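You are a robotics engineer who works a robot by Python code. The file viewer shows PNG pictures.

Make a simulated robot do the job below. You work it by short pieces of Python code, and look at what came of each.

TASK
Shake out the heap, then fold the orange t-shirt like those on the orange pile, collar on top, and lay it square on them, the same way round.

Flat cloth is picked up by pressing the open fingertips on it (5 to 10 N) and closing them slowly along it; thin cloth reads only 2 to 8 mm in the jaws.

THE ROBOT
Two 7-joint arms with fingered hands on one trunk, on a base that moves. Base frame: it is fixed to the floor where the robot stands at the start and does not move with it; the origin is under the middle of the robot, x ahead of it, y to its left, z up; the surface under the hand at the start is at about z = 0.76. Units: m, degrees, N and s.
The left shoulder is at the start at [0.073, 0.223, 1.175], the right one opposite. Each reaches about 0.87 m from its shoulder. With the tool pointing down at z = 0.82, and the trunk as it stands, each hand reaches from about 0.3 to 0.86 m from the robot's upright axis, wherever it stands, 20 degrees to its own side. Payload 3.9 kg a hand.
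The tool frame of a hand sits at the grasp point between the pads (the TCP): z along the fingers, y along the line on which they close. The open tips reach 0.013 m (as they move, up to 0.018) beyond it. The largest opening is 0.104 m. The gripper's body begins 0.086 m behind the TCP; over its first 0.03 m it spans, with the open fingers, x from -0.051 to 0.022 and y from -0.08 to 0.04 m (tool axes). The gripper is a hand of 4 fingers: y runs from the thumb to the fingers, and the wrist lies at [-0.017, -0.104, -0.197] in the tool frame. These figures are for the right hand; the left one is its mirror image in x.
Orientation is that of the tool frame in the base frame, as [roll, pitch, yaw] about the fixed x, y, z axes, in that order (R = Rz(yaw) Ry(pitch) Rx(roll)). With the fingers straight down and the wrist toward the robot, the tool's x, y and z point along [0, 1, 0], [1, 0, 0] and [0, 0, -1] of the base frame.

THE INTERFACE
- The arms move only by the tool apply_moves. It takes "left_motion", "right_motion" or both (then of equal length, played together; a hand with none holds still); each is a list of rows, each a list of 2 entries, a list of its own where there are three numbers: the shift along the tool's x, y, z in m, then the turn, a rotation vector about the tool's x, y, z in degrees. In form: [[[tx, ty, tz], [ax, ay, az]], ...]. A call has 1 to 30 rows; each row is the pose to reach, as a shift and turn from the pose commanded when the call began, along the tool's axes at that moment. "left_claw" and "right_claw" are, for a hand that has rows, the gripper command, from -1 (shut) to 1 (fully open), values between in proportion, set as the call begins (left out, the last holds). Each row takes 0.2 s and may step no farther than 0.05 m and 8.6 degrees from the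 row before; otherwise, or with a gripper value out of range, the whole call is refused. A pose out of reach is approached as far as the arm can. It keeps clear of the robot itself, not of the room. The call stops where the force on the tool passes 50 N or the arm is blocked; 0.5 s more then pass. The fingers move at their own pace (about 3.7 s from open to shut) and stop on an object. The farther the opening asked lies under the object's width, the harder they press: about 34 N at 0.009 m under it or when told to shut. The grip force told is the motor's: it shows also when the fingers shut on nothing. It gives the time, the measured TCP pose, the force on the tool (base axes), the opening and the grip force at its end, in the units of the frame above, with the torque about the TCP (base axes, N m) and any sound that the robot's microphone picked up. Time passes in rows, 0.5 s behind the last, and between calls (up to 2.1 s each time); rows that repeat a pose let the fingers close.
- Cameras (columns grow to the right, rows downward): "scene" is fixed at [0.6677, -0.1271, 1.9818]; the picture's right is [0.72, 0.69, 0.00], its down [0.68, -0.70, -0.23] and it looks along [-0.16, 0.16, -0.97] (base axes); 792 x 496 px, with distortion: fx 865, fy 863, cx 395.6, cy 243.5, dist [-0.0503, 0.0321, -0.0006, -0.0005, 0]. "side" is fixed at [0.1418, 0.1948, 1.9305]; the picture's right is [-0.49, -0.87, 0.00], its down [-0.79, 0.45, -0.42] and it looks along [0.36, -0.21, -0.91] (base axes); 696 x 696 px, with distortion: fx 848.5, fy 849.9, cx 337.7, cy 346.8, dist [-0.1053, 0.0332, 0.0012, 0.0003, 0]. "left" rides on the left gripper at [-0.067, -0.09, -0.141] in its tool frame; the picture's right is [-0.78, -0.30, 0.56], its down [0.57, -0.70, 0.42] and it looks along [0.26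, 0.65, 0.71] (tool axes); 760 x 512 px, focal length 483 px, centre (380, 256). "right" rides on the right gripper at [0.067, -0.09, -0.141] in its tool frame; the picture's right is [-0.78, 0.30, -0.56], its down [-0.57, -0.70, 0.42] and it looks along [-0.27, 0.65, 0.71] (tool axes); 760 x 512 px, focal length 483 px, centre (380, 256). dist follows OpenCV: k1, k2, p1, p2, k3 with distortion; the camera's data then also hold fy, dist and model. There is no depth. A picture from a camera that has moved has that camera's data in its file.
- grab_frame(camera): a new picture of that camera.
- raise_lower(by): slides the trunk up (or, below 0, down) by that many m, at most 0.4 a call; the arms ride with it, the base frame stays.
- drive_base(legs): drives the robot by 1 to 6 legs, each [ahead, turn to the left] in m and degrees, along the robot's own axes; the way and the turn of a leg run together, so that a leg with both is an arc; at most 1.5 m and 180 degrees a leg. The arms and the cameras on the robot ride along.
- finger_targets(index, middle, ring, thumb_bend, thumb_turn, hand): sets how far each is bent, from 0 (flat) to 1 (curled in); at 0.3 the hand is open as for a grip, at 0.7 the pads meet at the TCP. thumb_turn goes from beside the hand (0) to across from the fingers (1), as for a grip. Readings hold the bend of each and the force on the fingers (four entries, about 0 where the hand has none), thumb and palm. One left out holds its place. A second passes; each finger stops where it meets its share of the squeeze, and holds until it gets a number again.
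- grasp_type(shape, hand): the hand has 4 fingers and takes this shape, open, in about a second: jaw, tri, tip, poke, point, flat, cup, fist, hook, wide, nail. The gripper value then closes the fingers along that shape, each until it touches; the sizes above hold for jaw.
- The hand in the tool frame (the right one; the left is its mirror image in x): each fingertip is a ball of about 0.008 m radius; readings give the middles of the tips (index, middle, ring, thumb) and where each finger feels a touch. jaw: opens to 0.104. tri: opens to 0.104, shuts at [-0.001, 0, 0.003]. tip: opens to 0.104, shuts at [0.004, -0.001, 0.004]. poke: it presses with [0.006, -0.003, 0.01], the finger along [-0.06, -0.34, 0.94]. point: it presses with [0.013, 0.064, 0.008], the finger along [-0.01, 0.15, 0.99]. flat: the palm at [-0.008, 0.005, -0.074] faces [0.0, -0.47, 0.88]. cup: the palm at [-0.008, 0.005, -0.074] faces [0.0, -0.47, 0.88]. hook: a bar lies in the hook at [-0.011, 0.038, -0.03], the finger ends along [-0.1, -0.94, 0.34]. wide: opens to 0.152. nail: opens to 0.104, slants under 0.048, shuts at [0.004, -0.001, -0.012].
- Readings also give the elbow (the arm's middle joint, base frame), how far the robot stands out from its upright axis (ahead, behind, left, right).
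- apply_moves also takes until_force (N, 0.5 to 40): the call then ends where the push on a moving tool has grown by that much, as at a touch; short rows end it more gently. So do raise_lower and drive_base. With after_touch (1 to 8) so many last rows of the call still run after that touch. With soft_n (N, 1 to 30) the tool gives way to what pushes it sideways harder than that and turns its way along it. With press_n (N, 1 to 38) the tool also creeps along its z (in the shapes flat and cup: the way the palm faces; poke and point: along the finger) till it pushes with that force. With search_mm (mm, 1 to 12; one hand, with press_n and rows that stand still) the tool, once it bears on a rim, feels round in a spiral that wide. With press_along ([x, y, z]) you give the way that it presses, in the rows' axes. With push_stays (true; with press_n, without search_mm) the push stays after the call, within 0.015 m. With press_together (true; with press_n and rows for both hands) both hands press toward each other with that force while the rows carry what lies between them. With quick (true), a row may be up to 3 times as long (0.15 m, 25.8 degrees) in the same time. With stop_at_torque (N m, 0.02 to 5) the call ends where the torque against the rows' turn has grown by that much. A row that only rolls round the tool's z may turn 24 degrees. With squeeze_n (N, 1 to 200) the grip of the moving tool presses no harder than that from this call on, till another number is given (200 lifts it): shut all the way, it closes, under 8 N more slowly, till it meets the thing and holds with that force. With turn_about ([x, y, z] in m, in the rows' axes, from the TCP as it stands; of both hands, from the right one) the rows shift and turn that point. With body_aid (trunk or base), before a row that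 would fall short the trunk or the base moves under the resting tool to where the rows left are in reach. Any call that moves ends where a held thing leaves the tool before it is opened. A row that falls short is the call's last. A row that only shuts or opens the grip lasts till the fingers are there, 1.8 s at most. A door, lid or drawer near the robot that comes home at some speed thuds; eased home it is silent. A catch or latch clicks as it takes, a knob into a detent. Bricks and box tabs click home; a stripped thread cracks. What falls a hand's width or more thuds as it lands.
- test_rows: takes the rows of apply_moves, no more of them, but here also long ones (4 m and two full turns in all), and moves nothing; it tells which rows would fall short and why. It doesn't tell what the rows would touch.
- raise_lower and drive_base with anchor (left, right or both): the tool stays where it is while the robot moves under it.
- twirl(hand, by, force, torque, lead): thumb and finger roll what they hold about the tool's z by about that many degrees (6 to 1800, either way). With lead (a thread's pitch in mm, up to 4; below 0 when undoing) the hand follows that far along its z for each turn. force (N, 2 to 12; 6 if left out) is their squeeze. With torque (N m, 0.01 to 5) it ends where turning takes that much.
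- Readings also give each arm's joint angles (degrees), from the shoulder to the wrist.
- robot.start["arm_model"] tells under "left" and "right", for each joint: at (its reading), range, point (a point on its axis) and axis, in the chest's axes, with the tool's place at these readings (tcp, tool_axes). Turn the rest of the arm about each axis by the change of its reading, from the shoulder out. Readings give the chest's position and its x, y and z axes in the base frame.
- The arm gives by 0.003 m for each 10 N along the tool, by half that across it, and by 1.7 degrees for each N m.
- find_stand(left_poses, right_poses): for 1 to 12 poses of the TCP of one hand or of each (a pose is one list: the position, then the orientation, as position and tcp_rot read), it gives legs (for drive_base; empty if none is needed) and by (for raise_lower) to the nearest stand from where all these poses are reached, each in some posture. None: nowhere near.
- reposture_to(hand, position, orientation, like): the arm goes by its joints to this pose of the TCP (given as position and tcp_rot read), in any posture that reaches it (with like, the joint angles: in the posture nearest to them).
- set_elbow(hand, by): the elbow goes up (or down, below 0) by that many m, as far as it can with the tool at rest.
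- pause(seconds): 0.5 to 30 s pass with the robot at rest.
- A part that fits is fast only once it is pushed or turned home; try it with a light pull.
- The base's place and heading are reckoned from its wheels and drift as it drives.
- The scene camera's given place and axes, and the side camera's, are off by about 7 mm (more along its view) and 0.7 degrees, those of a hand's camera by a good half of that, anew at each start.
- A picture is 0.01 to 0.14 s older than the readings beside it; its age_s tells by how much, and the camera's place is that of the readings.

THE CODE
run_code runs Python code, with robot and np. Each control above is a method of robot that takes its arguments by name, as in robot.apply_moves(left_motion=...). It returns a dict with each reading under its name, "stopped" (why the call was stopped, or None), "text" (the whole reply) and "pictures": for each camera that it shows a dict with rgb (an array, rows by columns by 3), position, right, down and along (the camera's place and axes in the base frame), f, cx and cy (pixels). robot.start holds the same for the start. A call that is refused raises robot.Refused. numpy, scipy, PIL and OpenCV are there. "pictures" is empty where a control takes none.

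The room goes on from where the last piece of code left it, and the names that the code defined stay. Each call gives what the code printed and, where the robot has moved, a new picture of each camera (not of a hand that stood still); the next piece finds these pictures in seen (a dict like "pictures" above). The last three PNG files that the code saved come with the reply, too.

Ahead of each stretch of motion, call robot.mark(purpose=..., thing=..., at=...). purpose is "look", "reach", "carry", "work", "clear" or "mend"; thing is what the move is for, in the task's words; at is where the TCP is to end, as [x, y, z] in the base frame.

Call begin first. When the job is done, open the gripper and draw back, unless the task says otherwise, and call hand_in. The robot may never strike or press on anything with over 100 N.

Request:
begin()

```text
The code runs in /workdir/runs/start0.
time_s: 0.0
left_position: [0.4435, 0.216, 0.9788]
left_tcp_rot: [-179.8, 0.0, 89.7]
left_contact_force: [0.0, 0.0, 0.0]
left_wrist_torque: [0.0, 0.0, 0.0]
left_gripper_width: 0.1037
left_gripper_force: 0.1
left_shape: jaw
left_bend: [0.3, 0.3, 0.3, 0.3, 0.98]
left_finger forces: [0.0, 0.0, 0.0, 0.0, 0.0, 0.1]
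left_fingertips: [[-0.0125, 0.0592, 0.0019], [0.0112, 0.0602, 0.004], [0.0347, 0.0596, 0.0002], [0.0005, -0.0606, 0.0009]]
left_joint angles: [7.4, 7.5, -9.9, 143.3, 0.5, -113.0, 14.1]
left_elbow: [0.1382, 0.2539, 0.8932]
right_position: [0.4833, -0.1592, 0.9826]
right_tcp_rot: [179.9, 0.3, 90.2]
right_contact_force: [0.0, 0.0, 0.0]
right_wrist_torque: [0.0, 0.0, 0.0]
right_gripper_width: 0.1037
right_gripper_force: 0.1
right_shape: jaw
right_bend: [0.3, 0.3, 0.3, 0.3, 0.98]
right_finger forces: [0.1, 0.0, 0.0, 0.0, 0.1, 0.0]
right_fingertips: [[0.0126, 0.0593, 0.0029], [-0.0118, 0.0601, 0.004], [-0.0352, 0.0592, -0.0003], [-0.0008, -0.0604, 0.0011]]
right_joint angles: [15.4, 7.3, -18.2, 134.4, -2.8, -111.7, 22.1]
right_elbow: [0.1781, -0.2451, 0.9041]
trunk travel left (down, up): [-0.627, 0.313]
robot x, y, heading: [-0.0003, -0.003, 0.0]
stands out: [0.56, 0.24, 0.31, 0.31]
chest position: [0.0, -0.0002, 1.1743]
chest axes: [[1.0, 0.0, -0.0001], [0.0, 1.0, 0.0], [0.0001, 0.0, 1.0]]
at 0 s; pictures: scene, right, left, side
```

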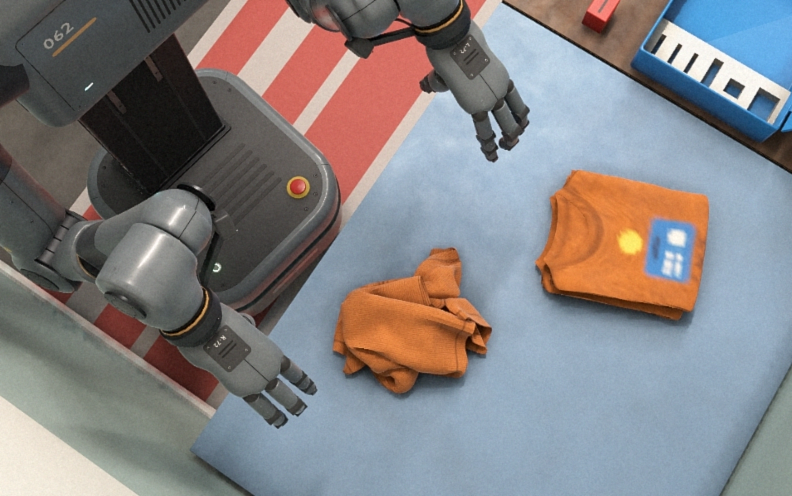

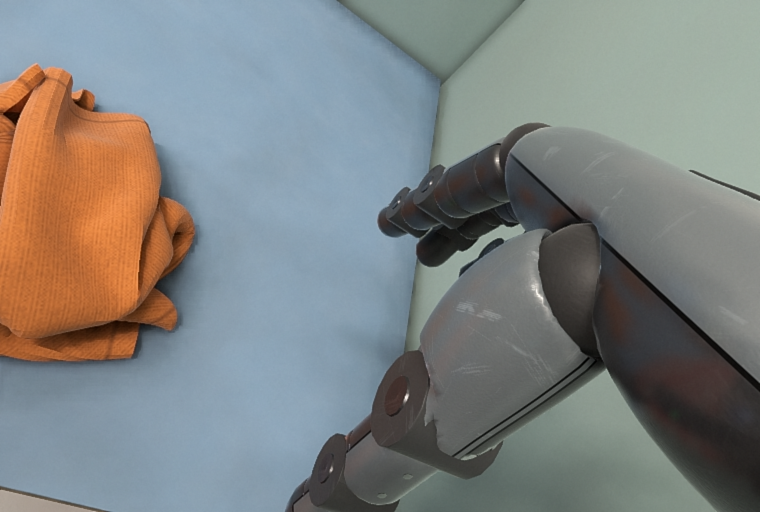

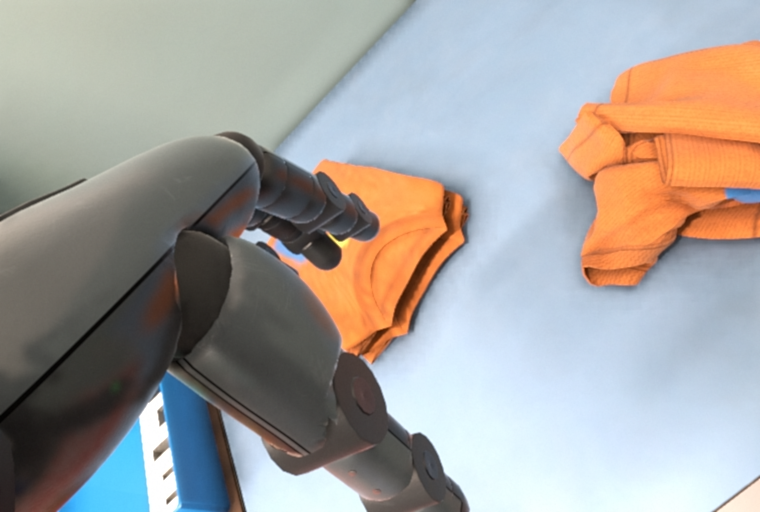

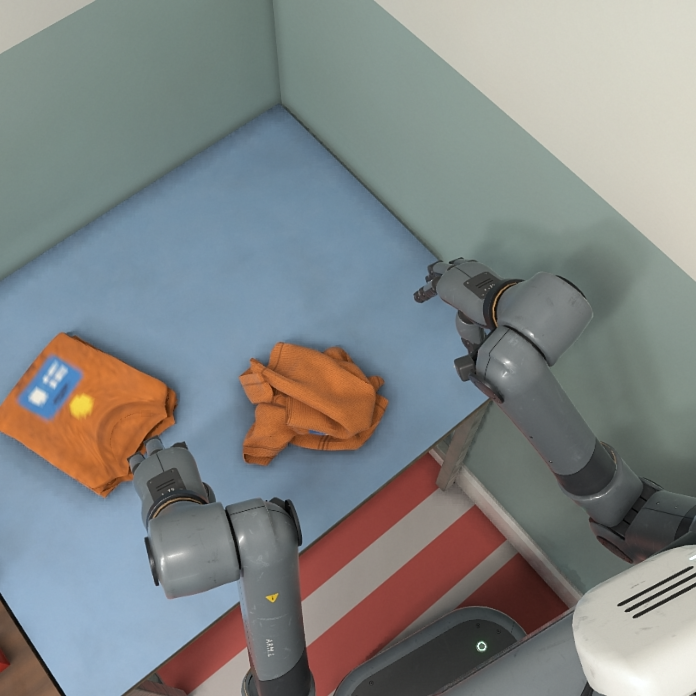

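```python
import numpy as np, cv2
from PIL import Image
print(robot.start.keys())
for k,v in robot.start['pictures'].items():
    print(k,{a:(b if a!='rgb' else b.shape) for a,b in v.items()})
print(robot.start['arm_model'])
print([m for m in dir(robot) if not m.startswith('_')])
def camv(c):
    return np.array(c['position'],float),np.array([c['right'],c['down'],c['along']],float)
def Kd(c):
    fx=c.get('fx',c.get('f')); fy=c.get('fy',fx)
    K=np.array([[fx,0,c['cx']],[0,fy,c['cy']],[0,0,1.]])
    d=np.array(c.get('dist',[0,0,0,0,0]),float)
    return K,d
def ray(c,uv):
    K,d=Kd(c); p,R=camv(c)
    n=cv2.undistortPoints(np.array(uv,float).reshape(-1,1,2),K,d).reshape(-1,2)
    r=np.c_[n,np.ones(len(n))]@R
    return p,r
def unp(c,uv,z=0.76):
    p,r=ray(c,uv)
    o=p+r*((z-p[2])/r[:,2])[:,None]
    return o if len(o)>1 else o[0]
def proj(c,P):
    K,d=Kd(c); p,R=camv(c)
    q=(np.array(P,float).reshape(-1,3)-p)@R.T
    uv,_=cv2.projectPoints(q,np.zeros(3),np.zeros(3),K,d)
    return uv.reshape(-1,2)
def tri(obs):
    A=np.zeros((3,3));b=np.zeros(3)
    for c,uv in obs:
        p,r=ray(c,uv); r=r[0]/np.linalg.norm(r[0]); M=np.eye(3)-np.outer(r,r); A+=M;b+=M@p
    X=np.linalg.solve(A,b)
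    return X,[np.round(proj(c,X)[0]-np.array(uv),1) for c,uv in obs]
def ortho(c,z=0.76,x0=0.25,x1=1.15,y0=-0.55,y1=0.65,res=0.001,grid=True):
    # up = +x, left = +y
    xs=np.arange(x1,x0,-res); ys=np.arange(y1,y0,-res)
    X,Y=np.meshgrid(xs,ys,indexing='ij')
    P=np.stack([X,Y,np.full_like(X,z)],-1).reshape(-1,3)
    uv=proj(c,P).reshape(X.shape+(2,)).astype(np.float32)
    p,R=camv(c)
    q=(P-p)@R.T
    bad=((q[:,2]<0.02)|(np.hypot(q[:,0],q[:,1])>1.3*q[:,2])).reshape(X.shape)
    im=cv2.remap(np.ascontiguousarray(c['rgb']),uv[...,0],uv[...,1],cv2.INTER_CUBIC)
    im[bad]=0
    if grid:
        ov=im.copy()
        for x in np.arange(np.ceil(x0*20)/20,x1,0.05):
            r=int(round((x1-x)/res)); cv2.line(ov,(0,r),(im.shape[1],r),(255,255,255),1)
        for y in np.arange(np.ceil(y0*20)/20,y1,0.05):
            cc=int(round((y1-y)/res)); cv2.line(ov,(cc,0),(cc,im.shape[0]),(255,255,255),1)
        im=cv2.addWeighted(im,0.8,ov,0.2,0)
        for x in np.arange(np.ceil(x0*20)/20,x1,0.05):
            r=int(round((x1-x)/res)); cv2.putText(im,'%.2f'%x,(2,r-2),0,0.4,(255,255,0),1)
        for y in np.arange(np.ceil(y0*20)/20,y1,0.05):
            cc=int(round((y1-y)/res)); cv2.putText(im,'%.2f'%y,(cc+1,12),0,0.4,(255,255,0),1)
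    return im
def save(im,n): Image.fromarray(im).save(n)
P0=robot.start['pictures']
save(ortho(P0['scene']),'o_scene.png'); save(ortho(P0['side']),'o_side.png')
```

```text
dict_keys(['stopped', 'text', 'time_s', 'left_position', 'left_tcp_rot', 'left_contact_force', 'left_wrist_torque', 'left_gripper_width', 'left_gripper_force', 'left_shape', 'left_bend', 'left_finger forces', 'left_fingertips', 'left_joint angles', 'left_elbow', 'right_position', 'right_tcp_rot', 'right_contact_force', 'right_wrist_torque', 'right_gripper_width', 'right_gripper_force', 'right_shape', 'right_bend', 'right_finger forces', 'right_fingertips', 'right_joint angles', 'right_elbow', 'trunk travel left (down, up)', 'robot x, y, heading', 'stands out', 'chest position', 'chest axes', 'pictures', 'arm_model'])
scene {'position': array([ 0.6677, -0.1271,  1.9818]), 'right': array([0.7194, 0.6946, 0.    ]), 'down': array([ 0.6766, -0.7008, -0.2259]), 'along': array([-0.1569,  0.1625, -0.9742]), 'f': 865.0, 'cx': 395.6, 'cy': 243.5, 'fy': 863.0, 'dist': array([-0.0503,  0.0321, -0.0006, -0.0005,  0.    ]), 'model': 'radial', 'age_s': 0.11, 'rgb': (496, 792, 3)}
right {'position': array([ 0.3924, -0.0923,  1.122 ]), 'right': array([ 0.2984, -0.772 ,  0.5612]), 'down': array([-0.6978, -0.5776, -0.4236]), 'along': array([ 0.6511, -0.2652, -0.7111]), 'f': 482.9, 'cx': 380.0, 'cy': 256.0, 'age_s': 0.117, 'rgb': (512, 760, 3)}
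left {'position': array([0.3532, 0.1492, 1.1201]), 'right': array([-0.3022, -0.7732, -0.5574]), 'down': array([-0.6997,  0.5771, -0.4212]), 'along': array([ 0.6473,  0.2628, -0.7155]), 'f': 482.9, 'cx': 380.0, 'cy': 256.0, 'age_s': 0.096, 'rgb': (512, 760, 3)}
side {'position': array([0.1418, 0.1948, 1.9305]), 'right': array([-0.4927, -0.8702,  0.    ]), 'down': array([-0.7902,  0.4474, -0.4188]), 'along': array([ 0.3644, -0.2064, -0.9081]), 'f': 848.5, 'cx': 337.7, 'cy': 346.8, 'fy': 849.9, 'dist': array([-0.1053,  0.0332,  0.0012,  0.0003,  0.    ]), 'model': 'radial', 'age_s': 0.108, 'rgb': (696, 696, 3)}
{'left': {'at': [7.41, 7.47, -9.94, 143.32, 0.52, -112.99, 14.07], 'range': [[-66.0, 170.0], [-23.0, 147.0], [-147.0, 147.0], [2.0, 144.0], [-164.0, 164.0], [-115.0, 115.0], [-172.0, 172.0]], 'point': [[0.0698, 0.1535, 0.0001], [0.0725, 0.223, 0.0002], [0.0835, 0.234, -0.0851], [0.1383, 0.2537, -0.2812], [0.2161, 0.2262, -0.2039], [0.3394, 0.2332, 0.0016], [0.3724, 0.233, -0.0424]], 'axis': [[0.0, -0.9553, -0.2955], [0.9916, -0.0381, 0.1233], [-0.1273, -0.1276, 0.9836], [-0.1926, -0.9696, -0.1507], [-0.4792, 0.227, -0.8479], [-0.2004, -0.9688, -0.1461], [-0.5995, 0.0033, 0.8004]], 'slides': [False, False, False, False, False, False, False], 'tcp': [0.4432, 0.2159, -0.1953], 'tool_axes': [[0.006, 1.0, 0.0003], [1.0, -0.006, -0.0029], [-0.0029, 0.0004, -1.0]]}, 'right': {'at': [15.42, 7.32, -18.2, 134.39, -2.84, -111.74, 22.11], 'range': [[-66.0, 170.0], [-23.0, 147.0], [-147.0, 147.0], [2.0, 144.0], [-164.0, 164.0], [-115.0, 115.0], [-172.0, 172.0]], 'point': [[0.0698, -0.1536, 0.0001], [0.0753, -0.2229, 0.0008], [0.098, -0.233, -0.0823], [0.178, -0.2452, -0.2703], [0.2526, -0.2009, -0.1978], [0.3781, -0.1752, 0.0049], [0.4113, -0.1754, -0.0389]], 'axis': [[0.0, -0.9553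, 0.2955], [-0.964, -0.0786, -0.2541], [0.2621, -0.117, -0.9579], [0.3444, -0.9159, 0.2061], [0.4609, 0.3562, 0.8129], [0.3034, -0.924, 0.2328], [0.604, -0.0024, -0.7969]], 'slides': [False, False, False, False, False, False, False], 'tcp': [0.483, -0.1592, -0.1915], 'tool_axes': [[-0.0037, 1.0, -0.0058], [1.0, 0.0037, 0.0028], [0.0028, -0.0058, -1.0]]}}
['Refused', 'start']
at 0 s; pictures: o_scene.png, o_side.png
```

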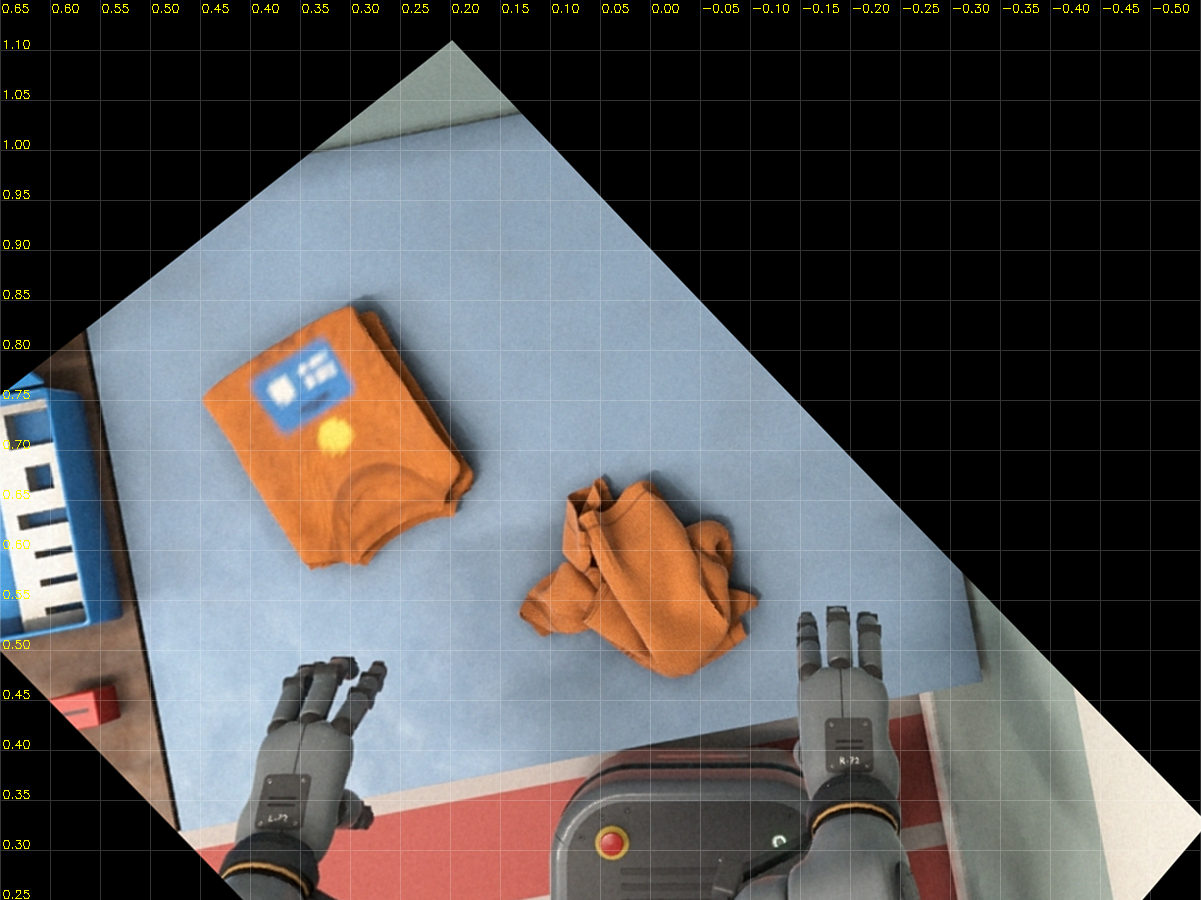

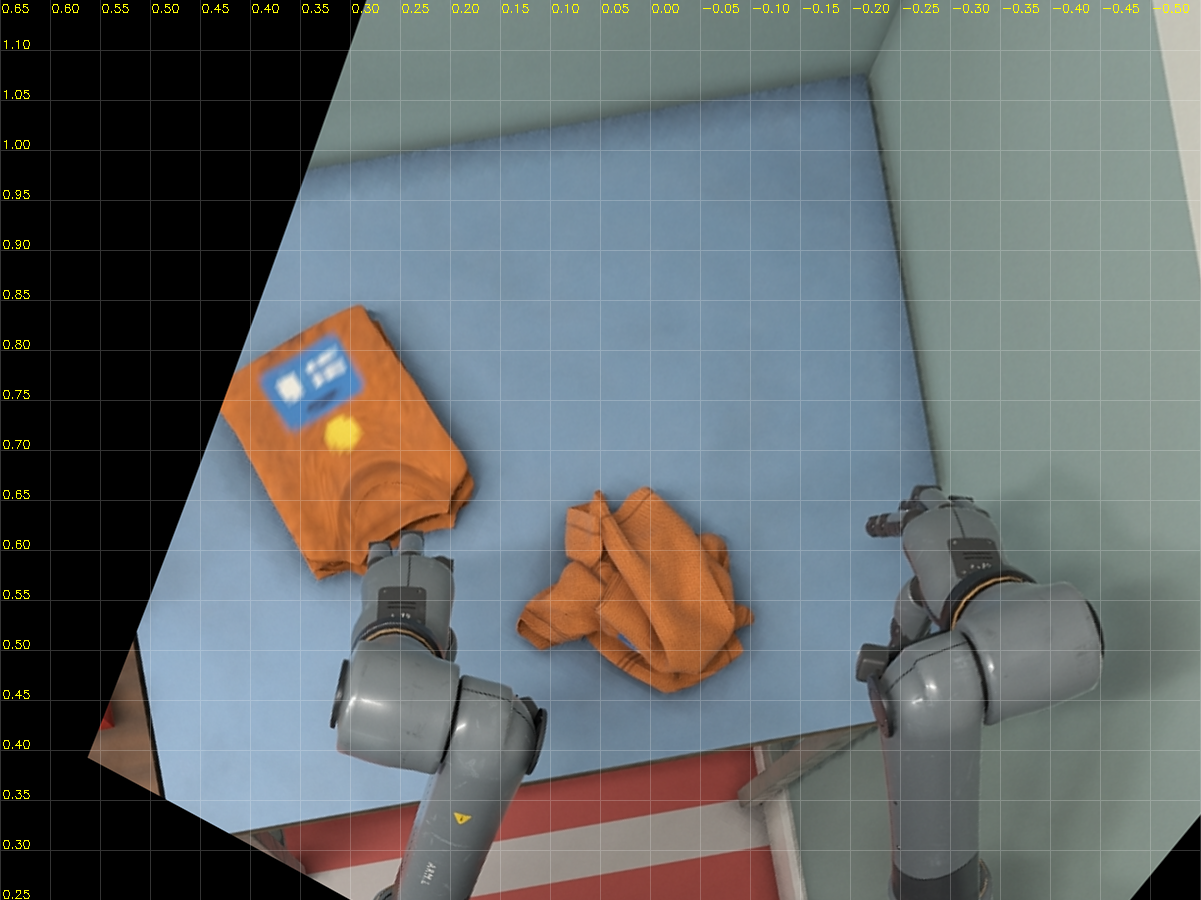

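```python
def crop(c,box,s=4):
    im=c['rgb'][box[1]:box[3],box[0]:box[2]]
    return cv2.resize(im,None,fx=s,fy=s,interpolation=cv2.INTER_CUBIC)
a=crop(P0['scene'],(520,150,730,340),4); b=crop(P0['side'],(0,320,200,510),4)
save(np.hstack([a,b]),'pile.png')
a=crop(P0['scene'],(320,230,510,410),4); b=crop(P0['side'],(220,310,410,490),4)
save(np.hstack([a,b]),'heap.png')
a=crop(P0['left'],(260,140,500,380),3); b=crop(P0['left'],(520,40,760,280),3)
save(np.hstack([a,b]),'lf.png')
```

```text
at 0 s; pictures: pile.png, heap.png, lf.png
```

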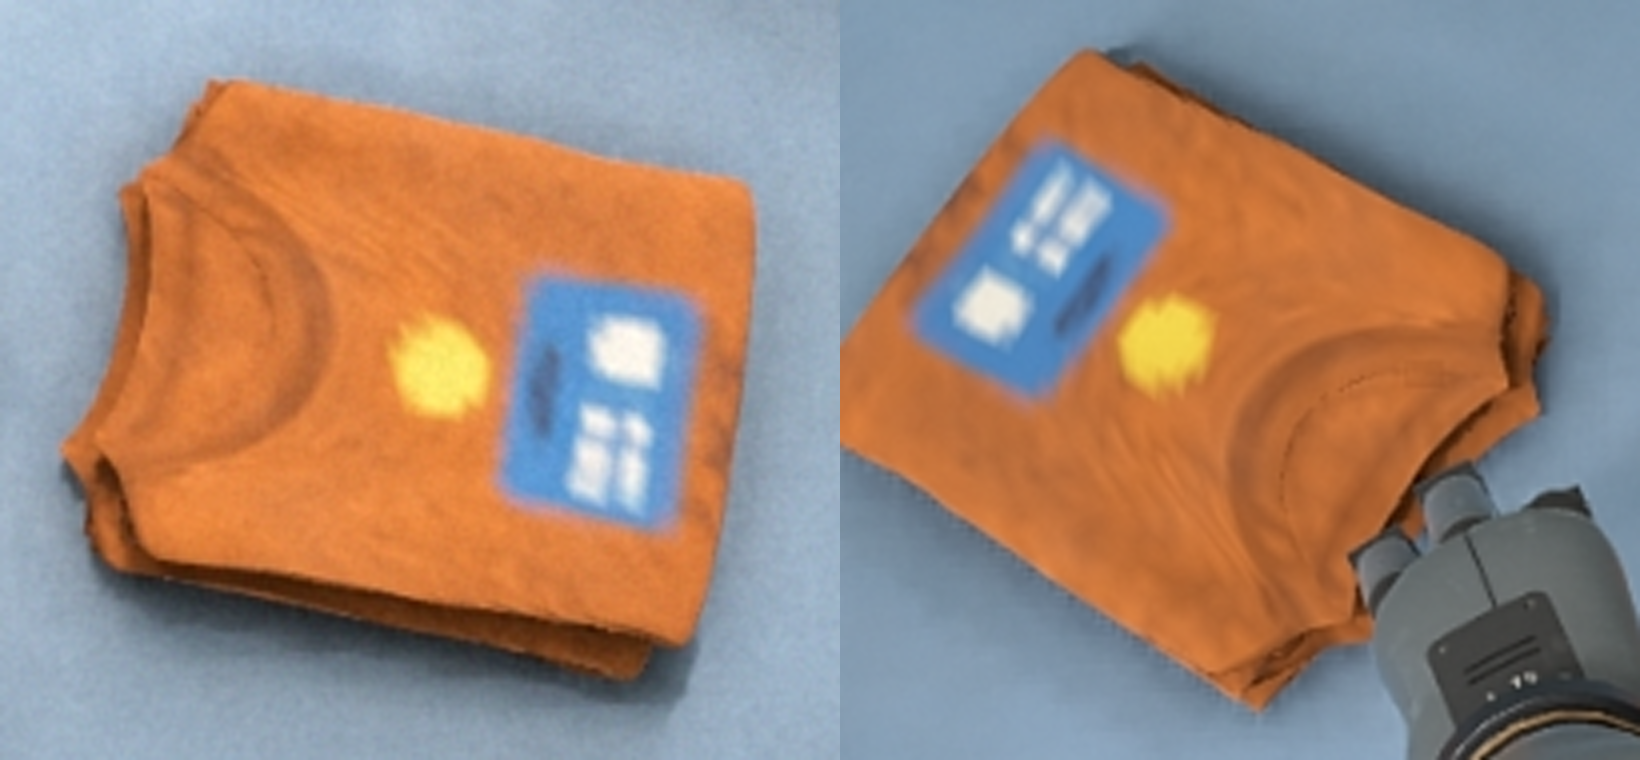

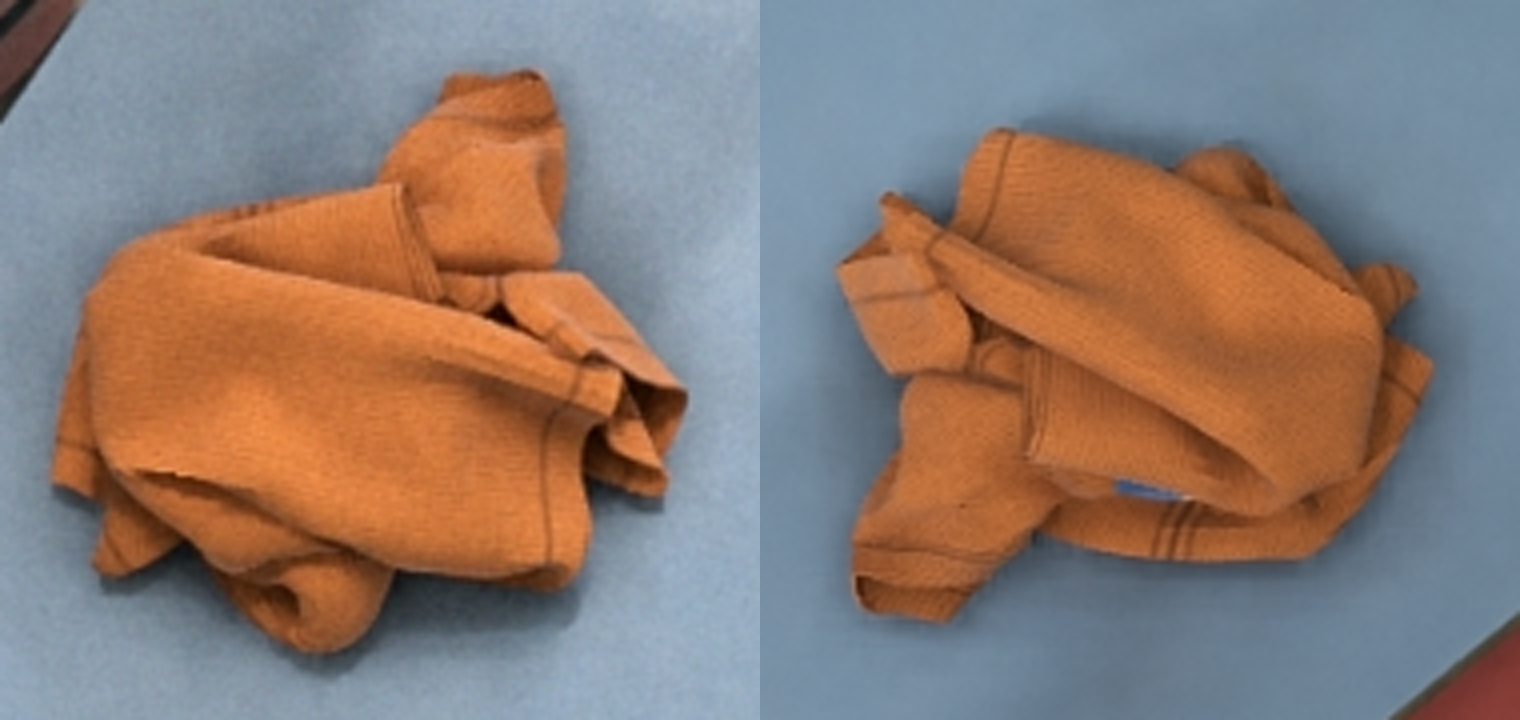

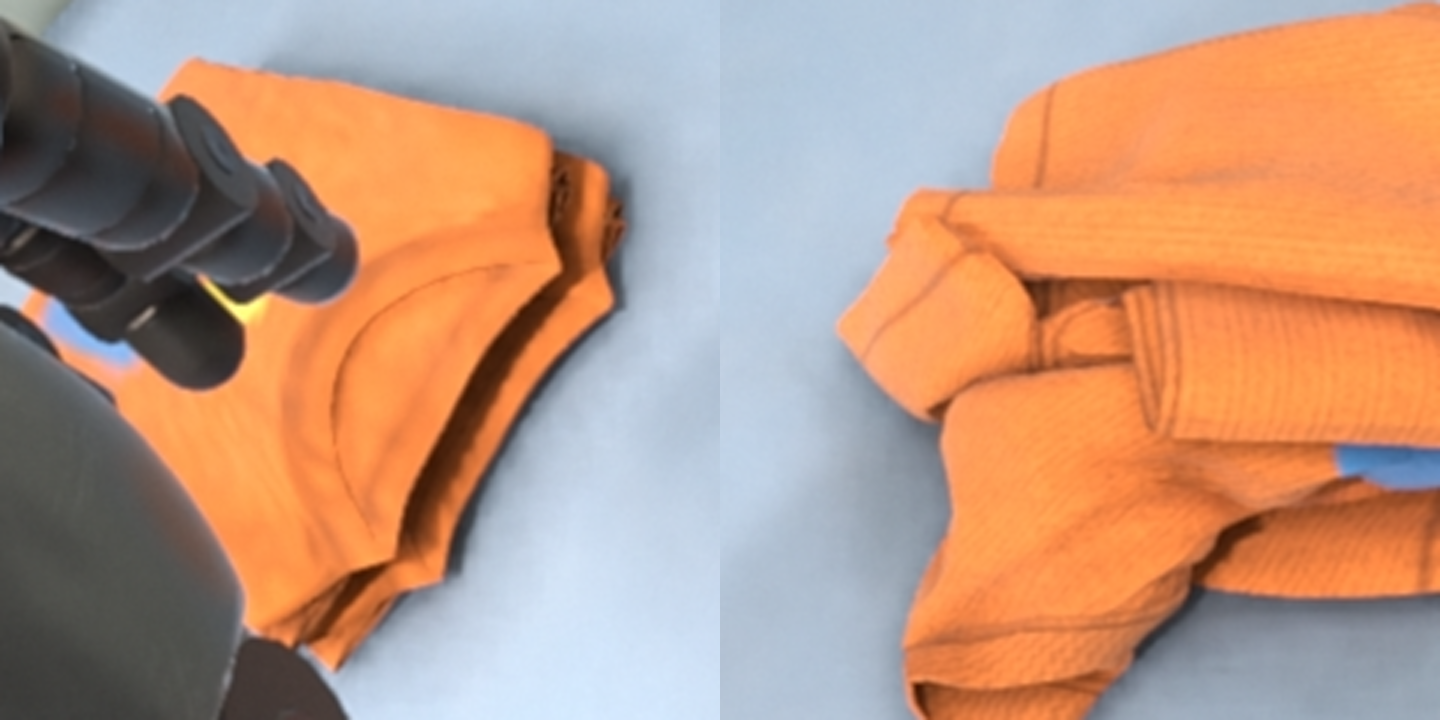

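```python
S,D,Lc,Rc=P0['scene'],P0['side'],P0['left'],P0['right']
def s_(u,v): return (520+u/4,150+v/4)
def d_(u,v): return ((u-840)/4,320+v/4)
def l_(u,v): return (260+u/3,140+v/3)
pts={'yellow':[(S,s_(440,367)),(D,d_(1166,345))],
'white':[(S,s_(627,350)),(D,d_(993,308))],
'farR':[(S,s_(690,643)),(D,d_(1090,50)),(Lc,l_(192,60))],
'nearR':[(S,s_(155,558)),(D,d_(1505,265)),(Lc,l_(548,130))],
'collarR':[(S,s_(98,437)),(D,d_(1507,383)),(Lc,l_(560,272))],
'collarL':[(S,s_(148,180)),(D,d_(1352,560)),(Lc,l_(396,560))],
'nearL':[(S,s_(228,83)),(D,d_(1222,672))],
'lowcollarR':[(S,s_(63,455)),(D,d_(1540,410)),(Lc,l_(613,308))],
}
for k,o in pts.items():
    X,e=tri(o); print(k,X.round(4),e)
print('farL',unp(S,s_(750,185),0.79))
def s2(u,v): return (320+u/4,230+v/4)
def d2(u,v): return (220+(u-760)/4,310+v/4)
def l2(u,v): return (520+(u-720)/3,40+v/3)
pts={'a':[(S,s2(400,185)),(D,d2(1030,460)),(Lc,l2(1160,435))],
'b':[(S,s2(688,392)),(D,d2(838,268)),(Lc,l2(836,325))],
'c':[(S,s2(55,485)),(D,d2(1432,362))],
'd':[(S,s2(570,588)),(D,d2(1000,130))],
'e':[(S,s2(540,72)),(D,d2(855,580)),(Lc,l2(908,682))],
}
for k,o in pts.items():
    X,e=tri(o); print(k,X.round(4),e)
print('table corner',tri([(S,(191,451)),(D,(489,400))]))
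for uv in [(191,451),(503,1),(792,174),(722,495),(250,495)]: print(unp(S,uv).round(3))
for uv in [(489,400),(283,105),(0,281),(120,695),(64,695),(0,597)]: print(unp(D,uv).round(3))
```

```text
yellow [0.7128 0.3098 0.768 ] [array([-2.2,  0.7]), array([-2.1, -0.3])]
white [0.7577 0.3612 0.7699] [array([-2.2,  0.8]), array([-2.1, -0.3])]
farR [0.8378 0.2894 0.7824] [array([-4.3, -0.6]), array([-4.2, -3.2]), array([1.6, 1.5])]
nearR [0.6818 0.1845 0.7796] [array([-2.8, -1.7]), array([-3.1, -5. ]), array([2.9, 4. ])]
collarR [0.6393 0.2047 0.7724] [array([-2.2, -0.8]), array([-3.1, -2.8]), array([2.7, 1.9])]
collarL [0.591  0.2856 0.7807] [array([-1.5,  0.4]), array([-2.8,  5.4]), array([ 1.3, -9. ])]
nearL [0.5871 0.3387 0.768 ] [array([-1.1,  0.4]), array([-1.1, -0.1])]
lowcollarR [0.6343 0.1987 0.7477] [array([-1.6, -1.2]), array([-3.2, -2.8]), array([4. , 1.6])]
farL [0.75074045 0.43449996 0.79      ]
a [0.5319 0.0592 0.8019] [array([-1.5, -1.1]), array([-2.5, -4.5]), array([4.7, 6.1])]
b [0.6511 0.0823 0.7563] [array([-2.7, -1.3]), array([-3.5, -4.2]), array([3.7, 3.7])]
c [ 0.5109 -0.0983  0.7266] [array([-2.2,  0.5]), array([-2.1, -0. ])]
d [0.6704 0.002  0.7436] [array([-2.5,  0.6]), array([-2.3, -0.2])]
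e [0.5357 0.1311 0.7622] [array([-1.1, -0.9]), array([-2.4, -4.1]), array([4.4, 5.2])]
table corner (array([ 0.45876665, -0.32905478,  0.56668408]), [array([23.1, -8.3]), array([21.9, -3.2])])
[ 0.473 -0.331  0.76 ]
[0.321 0.473 0.76 ]
[0.823 0.564 0.76 ]
[1.04  0.132 0.76 ]
[ 0.573 -0.316  0.76 ]
[ 0.426 -0.224  0.76 ]
[ 1.068 -0.219  0.76 ]
[0.98  0.343 0.76 ]
[0.318 0.421 0.76 ]
[0.353 0.487 0.76 ]
[0.512 0.516 0.76 ]
at 0 s; pictures: none, as the robot has not moved
```

```python
def enh(im):
    lab=cv2.cvtColor(im,cv2.COLOR_RGB2LAB); cl=cv2.createCLAHE(2.5,(4,4)); lab[...,0]=cl.apply(lab[...,0]); return cv2.cvtColor(lab,cv2.COLOR_LAB2RGB)
save(enh(crop(Rc,(0,50,220,380),3.5)),'r.png')
save(enh(crop(Lc,(540,30,760,300),4)),'l.png')
ims=[ortho(c,0.785,0.43,0.72,-0.14,0.16,0.0005,False) for c in (S,D,Lc,Rc)]
save(np.vstack([np.hstack([enh(i) for i in ims[:2]]),np.hstack([enh(i) for i in ims[2:]])]),'h4.png')
```

```text
at 0 s; pictures: r.png, l.png, h4.png
```

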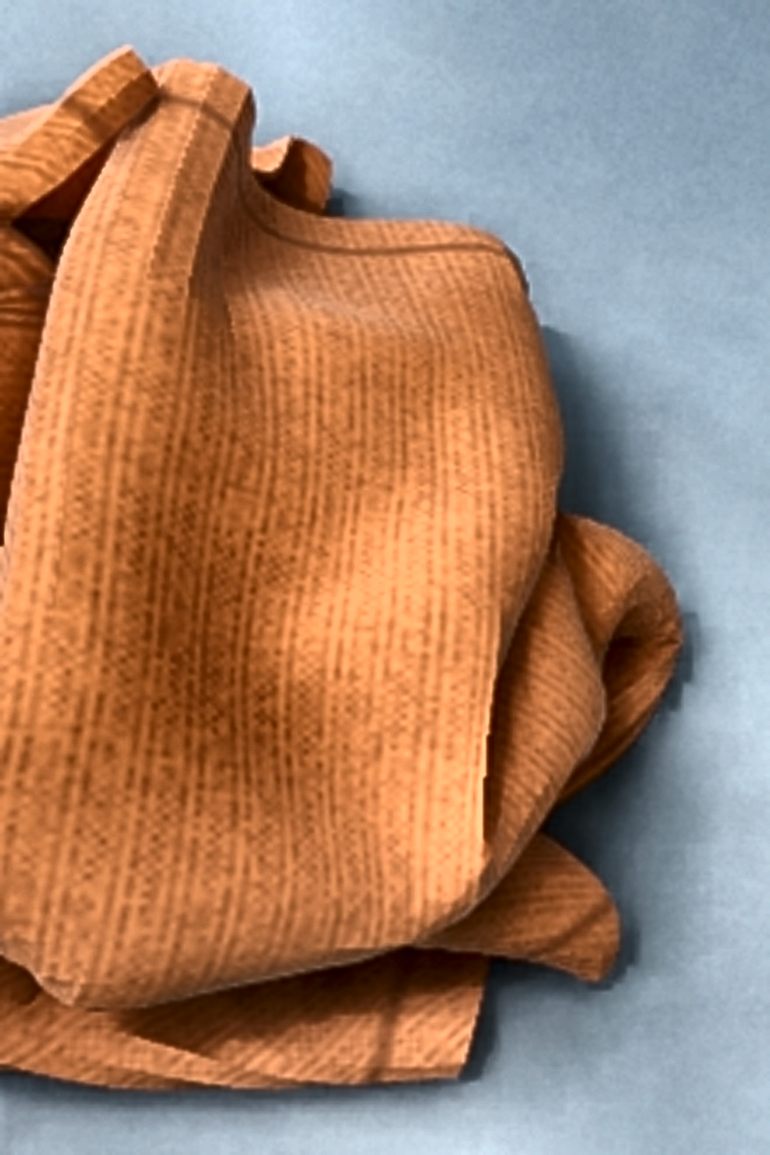

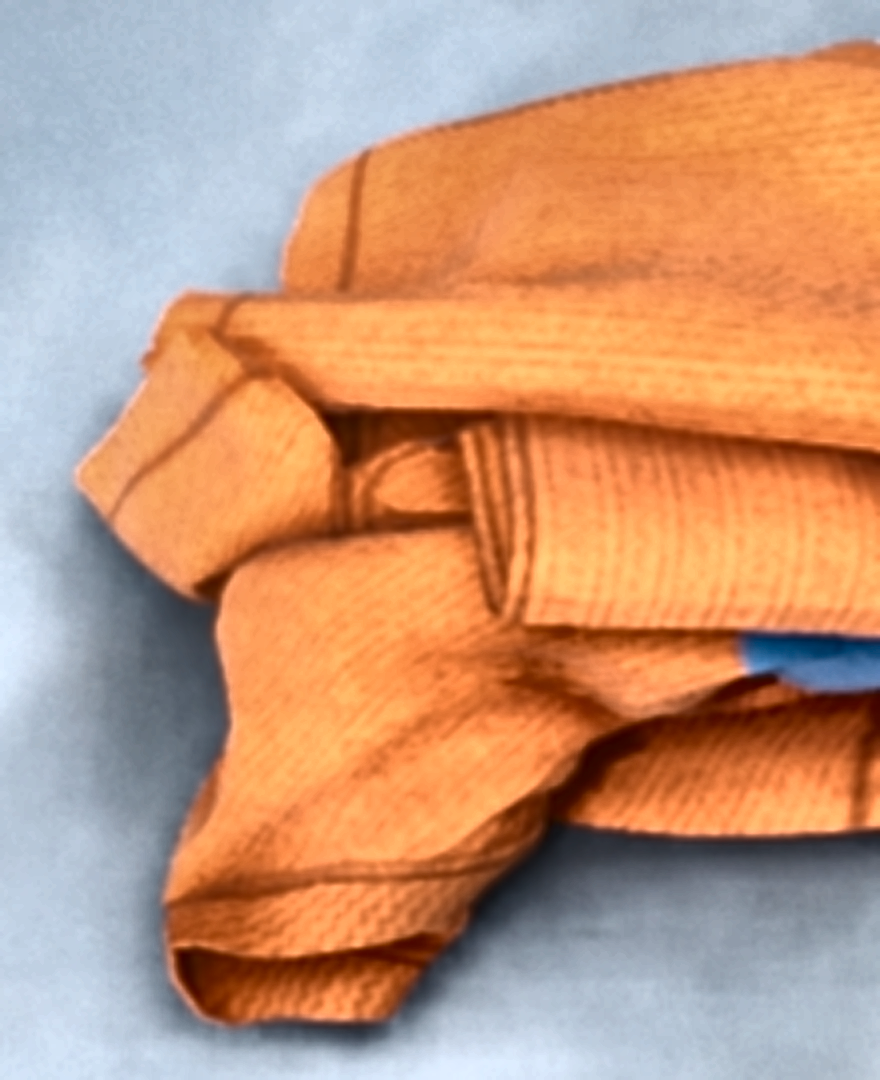

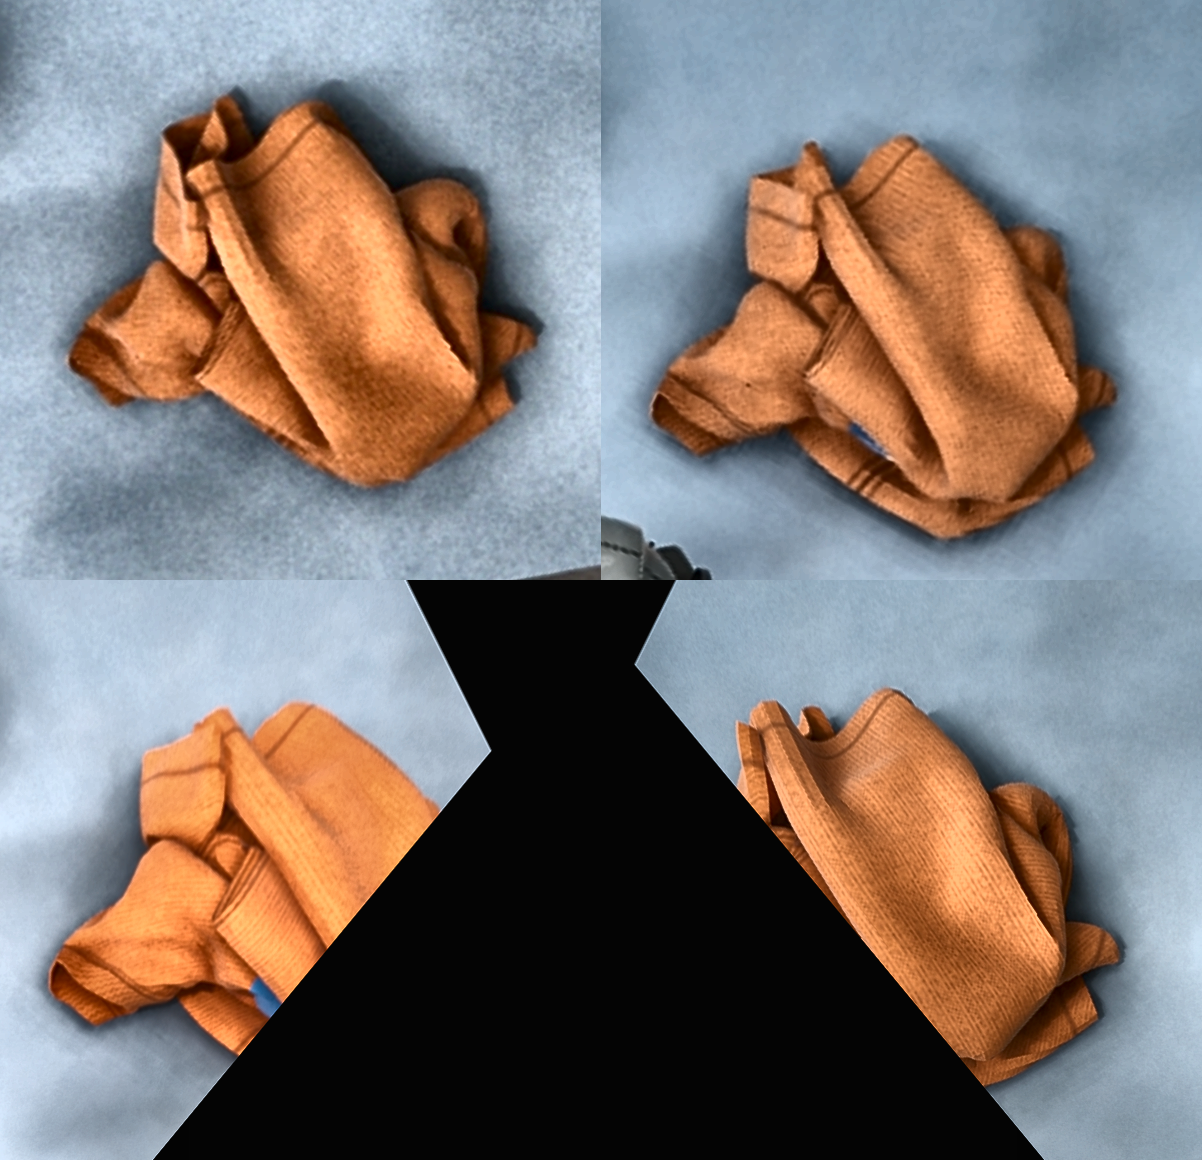

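```python
import time
from scipy.spatial.transform import Rotation as Rot, Slerp
ST=dict(robot.start)
def upd(r):
    global ST
    for k,v in r.items():
        if k!='pictures': ST[k]=v
    return r
def pose(h): return np.array(ST[h+'_position'],float), Rot.from_euler('xyz',ST[h+'_tcp_rot'],degrees=True)
R0=Rot.from_matrix(np.array([[0,1,0],[1,0,0],[0,0,-1.]]).T)
def ori(yaw=0,pitch=0,roll=0):
    # yaw: heading of tool y; pitch>0: fingers tilt forward (toward heading); roll>0: fingers tilt to the left
    return Rot.from_euler('z',yaw,degrees=True)*Rot.from_euler('x',roll,degrees=True)*Rot.from_euler('y',-pitch,degrees=True)*R0
def rel(h,poses,base=None):
    p0,r0=base or pose(h)
    return [[list(map(float,r0.inv().apply(np.array(p)-p0))),list(map(float,(r0.inv()*r).as_rotvec(degrees=True)))] for p,r in poses]
from scipy.interpolate import PchipInterpolator
def path(ways,step=0.04,ang=7.0,n=None,ease=True):
    # ways: {hand:[(p,R),...]} equal counts; smooth path from the present pose
    W={h:[pose(h)]+[(np.array(p,float),r) for p,r in w] for h,w in ways.items()}
    m=len(next(iter(W.values())))
    seg=[max(max(np.linalg.norm(w[i+1][0]-w[i][0])/step,np.degrees((w[i][1].inv()*w[i+1][1]).magnitude())/ang,1e-3) for w in W.values()) for i in range(m-1)]
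    t=np.r_[0,np.cumsum(seg)]
    N=n or max(1,int(np.ceil(t[-1]*(1.15 if ease else 1))))
    while True:
        s=np.arange(1,N+1)/N
        if ease and N>3:
            v=np.minimum(1,np.minimum(np.arange(1,N+1)/1.8,np.arange(N,0,-1)/2.3)); s=np.cumsum(v)/v.sum()
        tt=np.clip(s*t[-1],0,t[-1]); out={}; ok=True
        for h,w in W.items():
            P=np.array([a for a,_ in w]); f=PchipInterpolator(t,P) if m>2 else (lambda x,P=P:P[0]+np.outer(x/t[-1],P[1]-P[0]))
            sl=Slerp(t,Rot.concatenate([b for _,b in w])); pp=f(tt); rr=sl(tt)
            out[h]=[(pp[i],rr[i]) for i in range(N)]
            q=[w[0]]+out[h]
            for i in range(N):
                if np.linalg.norm(q[i+1][0]-q[i][0])>max(0.048,step*1.2) or np.degrees((q[i][1].inv()*q[i+1][1]).magnitude())>max(8.4,ang*1.2): ok=False
        if ok: return out
        N+=1
def show(r=None):
    r=r or ST
    print('t',r.get('time_s'),'stopped',r.get('stopped'))
    for h in ('left','right'):
        print(' ',h,ST[h+'_position'],ST[h+'_tcp_rot'],'F',ST[h+'_contact_force'],'w',ST[h+'_gripper_width'],'g',ST[h+'_gripper_force'],'elb',ST[h+'_elbow'],'q',ST[h+'_joint angles'],'wall',round(tv(ST[h+'_elbow'])[1],3))
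TH=np.radians(10.7); TO=np.array([0.473,-0.331]); TU=np.array([np.cos(TH),np.sin(TH)]); TV=np.array([-np.sin(TH),np.cos(TH)])
def tv(p): d=np.array(p[:2])-TO; return np.array([d@TU,d@TV])
def T(u,v,z): return np.r_[TO+u*TU+v*TV,z]
LAST={}
def play(pl,claw={},**kw):
    global LAST
    N=len(next(iter(pl.values()))); i=0
    while i<N:
        j=min(N,i+30); a={}
        for h,w in pl.items():
            a[h+'_motion']=rel(h,w[i:j])
            if h in claw and i==0: a[h+'_claw']=float(claw[h])
        r=upd(robot.apply_moves(**a,**kw)); LAST=r; i=j
        if r['stopped']: break
    return r
def go(ways,claw={},step=0.04,ang=7.0,n=None,ease=True,**kw):
    return play(path(ways,step,ang,n,ease),claw,**kw)
def test(ways,base=None):
    a={h+'_motion':rel(h,w) for h,w in ways.items()}
    r=robot.test_rows(**a); print(r['text']); return r
def claw(w): return float(np.clip(2*w/0.104-1,-1,1))
r=test({'left':[((0.53,0.13,0.9),ori(0)),((0.53,0.12,0.77),ori(0)),((0.55,0.15,1.0),ori(0,20)),((0.6,0.25,1.25),ori(0,60))],
      'right':[((0.52,-0.11,0.9),ori(0)),((0.52,-0.09,0.77),ori(0)),((0.55,-0.09,1.0),ori(0,20)),((0.65,-0.12,1.25),ori(0,60))]})
print(r.keys())
for uv in [(340,200),(300,280),(250,313)]:
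    print([unp(S,uv,z).round(3) for z in (0.1,0.2,0.3)])
print(tri([(S,(215,267)),(D,(481,646))]))
```

```text
every row is in reach
left fingertips at the last pose, as now bent (base frame): [[0.632, 0.238, 1.3], [0.633, 0.261, 1.3], [0.63, 0.285, 1.302], [0.571, 0.25, 1.198]]
right fingertips at the last pose, as now bent (base frame): [[0.682, -0.108, 1.3], [0.683, -0.131, 1.3], [0.679, -0.155, 1.301], [0.62, -0.12, 1.198]]
dict_keys(['stopped', 'text', 'every row is in reach', 'left fingertips at the last pose, as now bent (base frame)', 'right fingertips at the last pose, as now bent (base frame)', 'pictures'])
[array([0.204, 0.172, 0.1  ]), array([0.229, 0.156, 0.2  ]), array([0.253, 0.14 , 0.3  ])]
[array([ 0.27, -0.02,  0.1 ]), array([ 0.291, -0.026,  0.2  ]), array([ 0.312, -0.031,  0.3  ])]
[array([ 0.244, -0.148,  0.1  ]), array([ 0.266, -0.147,  0.2  ]), array([ 0.289, -0.146,  0.3  ])]
(array([ 0.13759928, -0.12983375,  0.18105799]), [array([ 0.5, -0.1]), array([0.6, 0. ])])
at 0 s; pictures: scene, side
```

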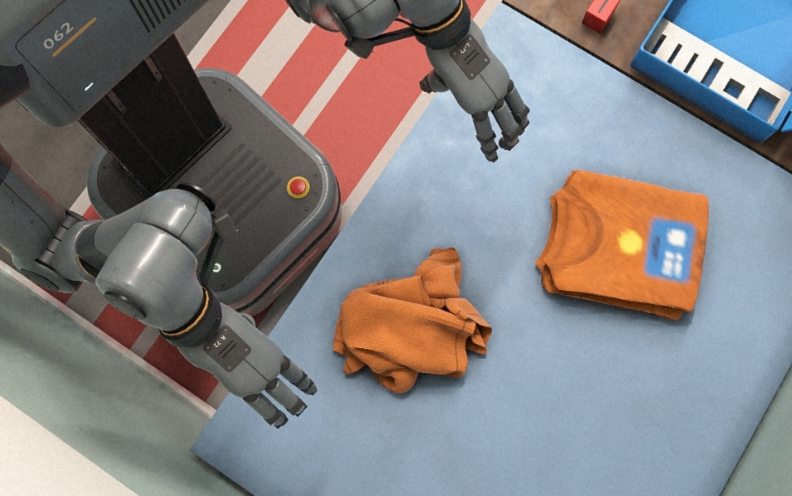

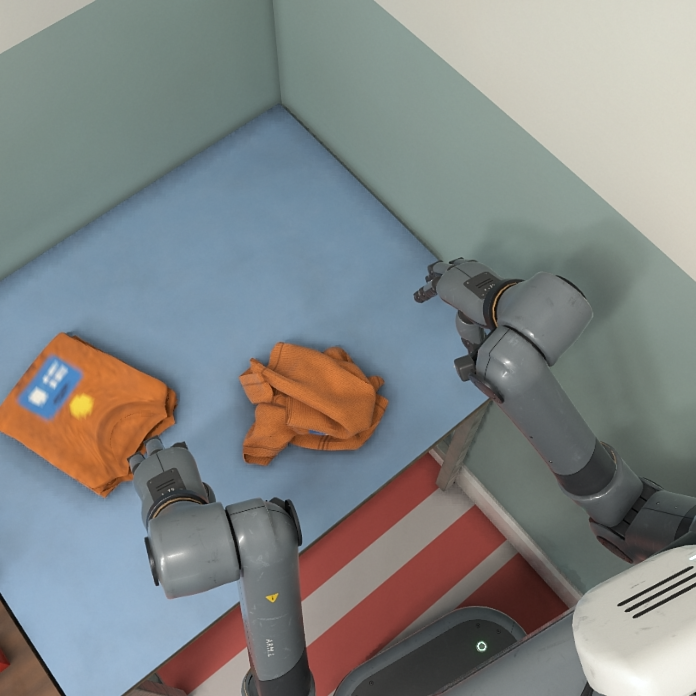

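```python
robot.mark(purpose='reach',thing='the heap (orange t-shirt), its two outer ends',at=[0.53,0.125,0.87])
t0=time.time()
r=go({'left':[((0.525,0.135,0.875),ori(0))],'right':[((0.515,-0.115,0.875),ori(0))]},claw={'left':claw(0.085),'right':claw(0.085)})
show(r); print(time.time()-t0); print(r['text'])
```

```text
t 1.5 stopped None
  left [0.525, 0.1351, 0.8748] [-180.0, -0.2, 89.7] F [0.4, 0.0, 0.3] w 0.0851 g 0.0 elb [0.146, 0.276, 0.898] q [9.3, 13.5, -25.6, 120.8, -2.3, -90.6, 30.7] wall 0.657
  right [0.5153, -0.115, 0.8749] [180.0, -0.2, 90.1] F [0.5, 0.3, -0.2] w 0.0828 g 0.2 elb [0.1461, -0.275, 0.8981] q [9.4, 13.7, -29.1, 121.6, -3.7, -91.5, 34.2] wall 0.116
1.3075838088989258
time_s: 1.5
left_position: [0.525, 0.1351, 0.8748]
left_tcp_rot: [-180.0, -0.2, 89.7]
left_contact_force: [0.4, 0.0, 0.3]
left_wrist_torque: [0.01, 0.07, -0.02]
left_gripper_width: 0.0851
left_gripper_force: 0.0
left_shape: jaw
left_bend: [0.37, 0.37, 0.37, 0.37, 0.98]
left_finger forces: [0.1, 0.0, 0.0, 0.1, 0.0, 0.0]
left_fingertips: [[-0.0106, 0.0499, 0.0035], [0.0104, 0.0493, 0.0041], [0.0337, 0.0516, 0.0004], [-0.0003, -0.0502, 0.0029]]
left_joint angles: [9.3, 13.5, -25.6, 120.8, -2.3, -90.6, 30.7]
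left_elbow: [0.146, 0.276, 0.898]
right_position: [0.5153, -0.115, 0.8749]
right_tcp_rot: [180.0, -0.2, 90.1]
right_contact_force: [0.5, 0.3, -0.2]
right_wrist_torque: [-0.03, 0.05, 0.0]
right_gripper_width: 0.0828
right_gripper_force: 0.2
right_shape: jaw
right_bend: [0.38, 0.38, 0.37, 0.38, 0.98]
right_finger forces: [0.1, 0.0, 0.1, 0.1, 0.0, 0.0]
right_fingertips: [[0.0111, 0.0502, 0.0041], [-0.0112, 0.0493, 0.0046], [-0.0338, 0.0511, 0.0002], [-0.0004, -0.0511, 0.0039]]
right_joint angles: [9.4, 13.7, -29.1, 121.6, -3.7, -91.5, 34.2]
right_elbow: [0.1461, -0.275, 0.8981]
left joints allow a turn about the tool's z of: [240.0, -60.0]
right joints allow a turn about the tool's z of: [60.0, -240.0]
trunk travel left (down, up): [-0.627, 0.313]
robot x, y, heading: [-0.0003, -0.003, 0.0]
stands out: [0.6, 0.24, 0.34, 0.34]
chest position: [0.0, -0.0, 1.1741]
chest axes: [[1.0, 0.0, -0.0002], [0.0, 1.0, -0.0002], [0.0002, 0.0002, 1.0]]
at 2 s; pictures: scene, right, left, side
```

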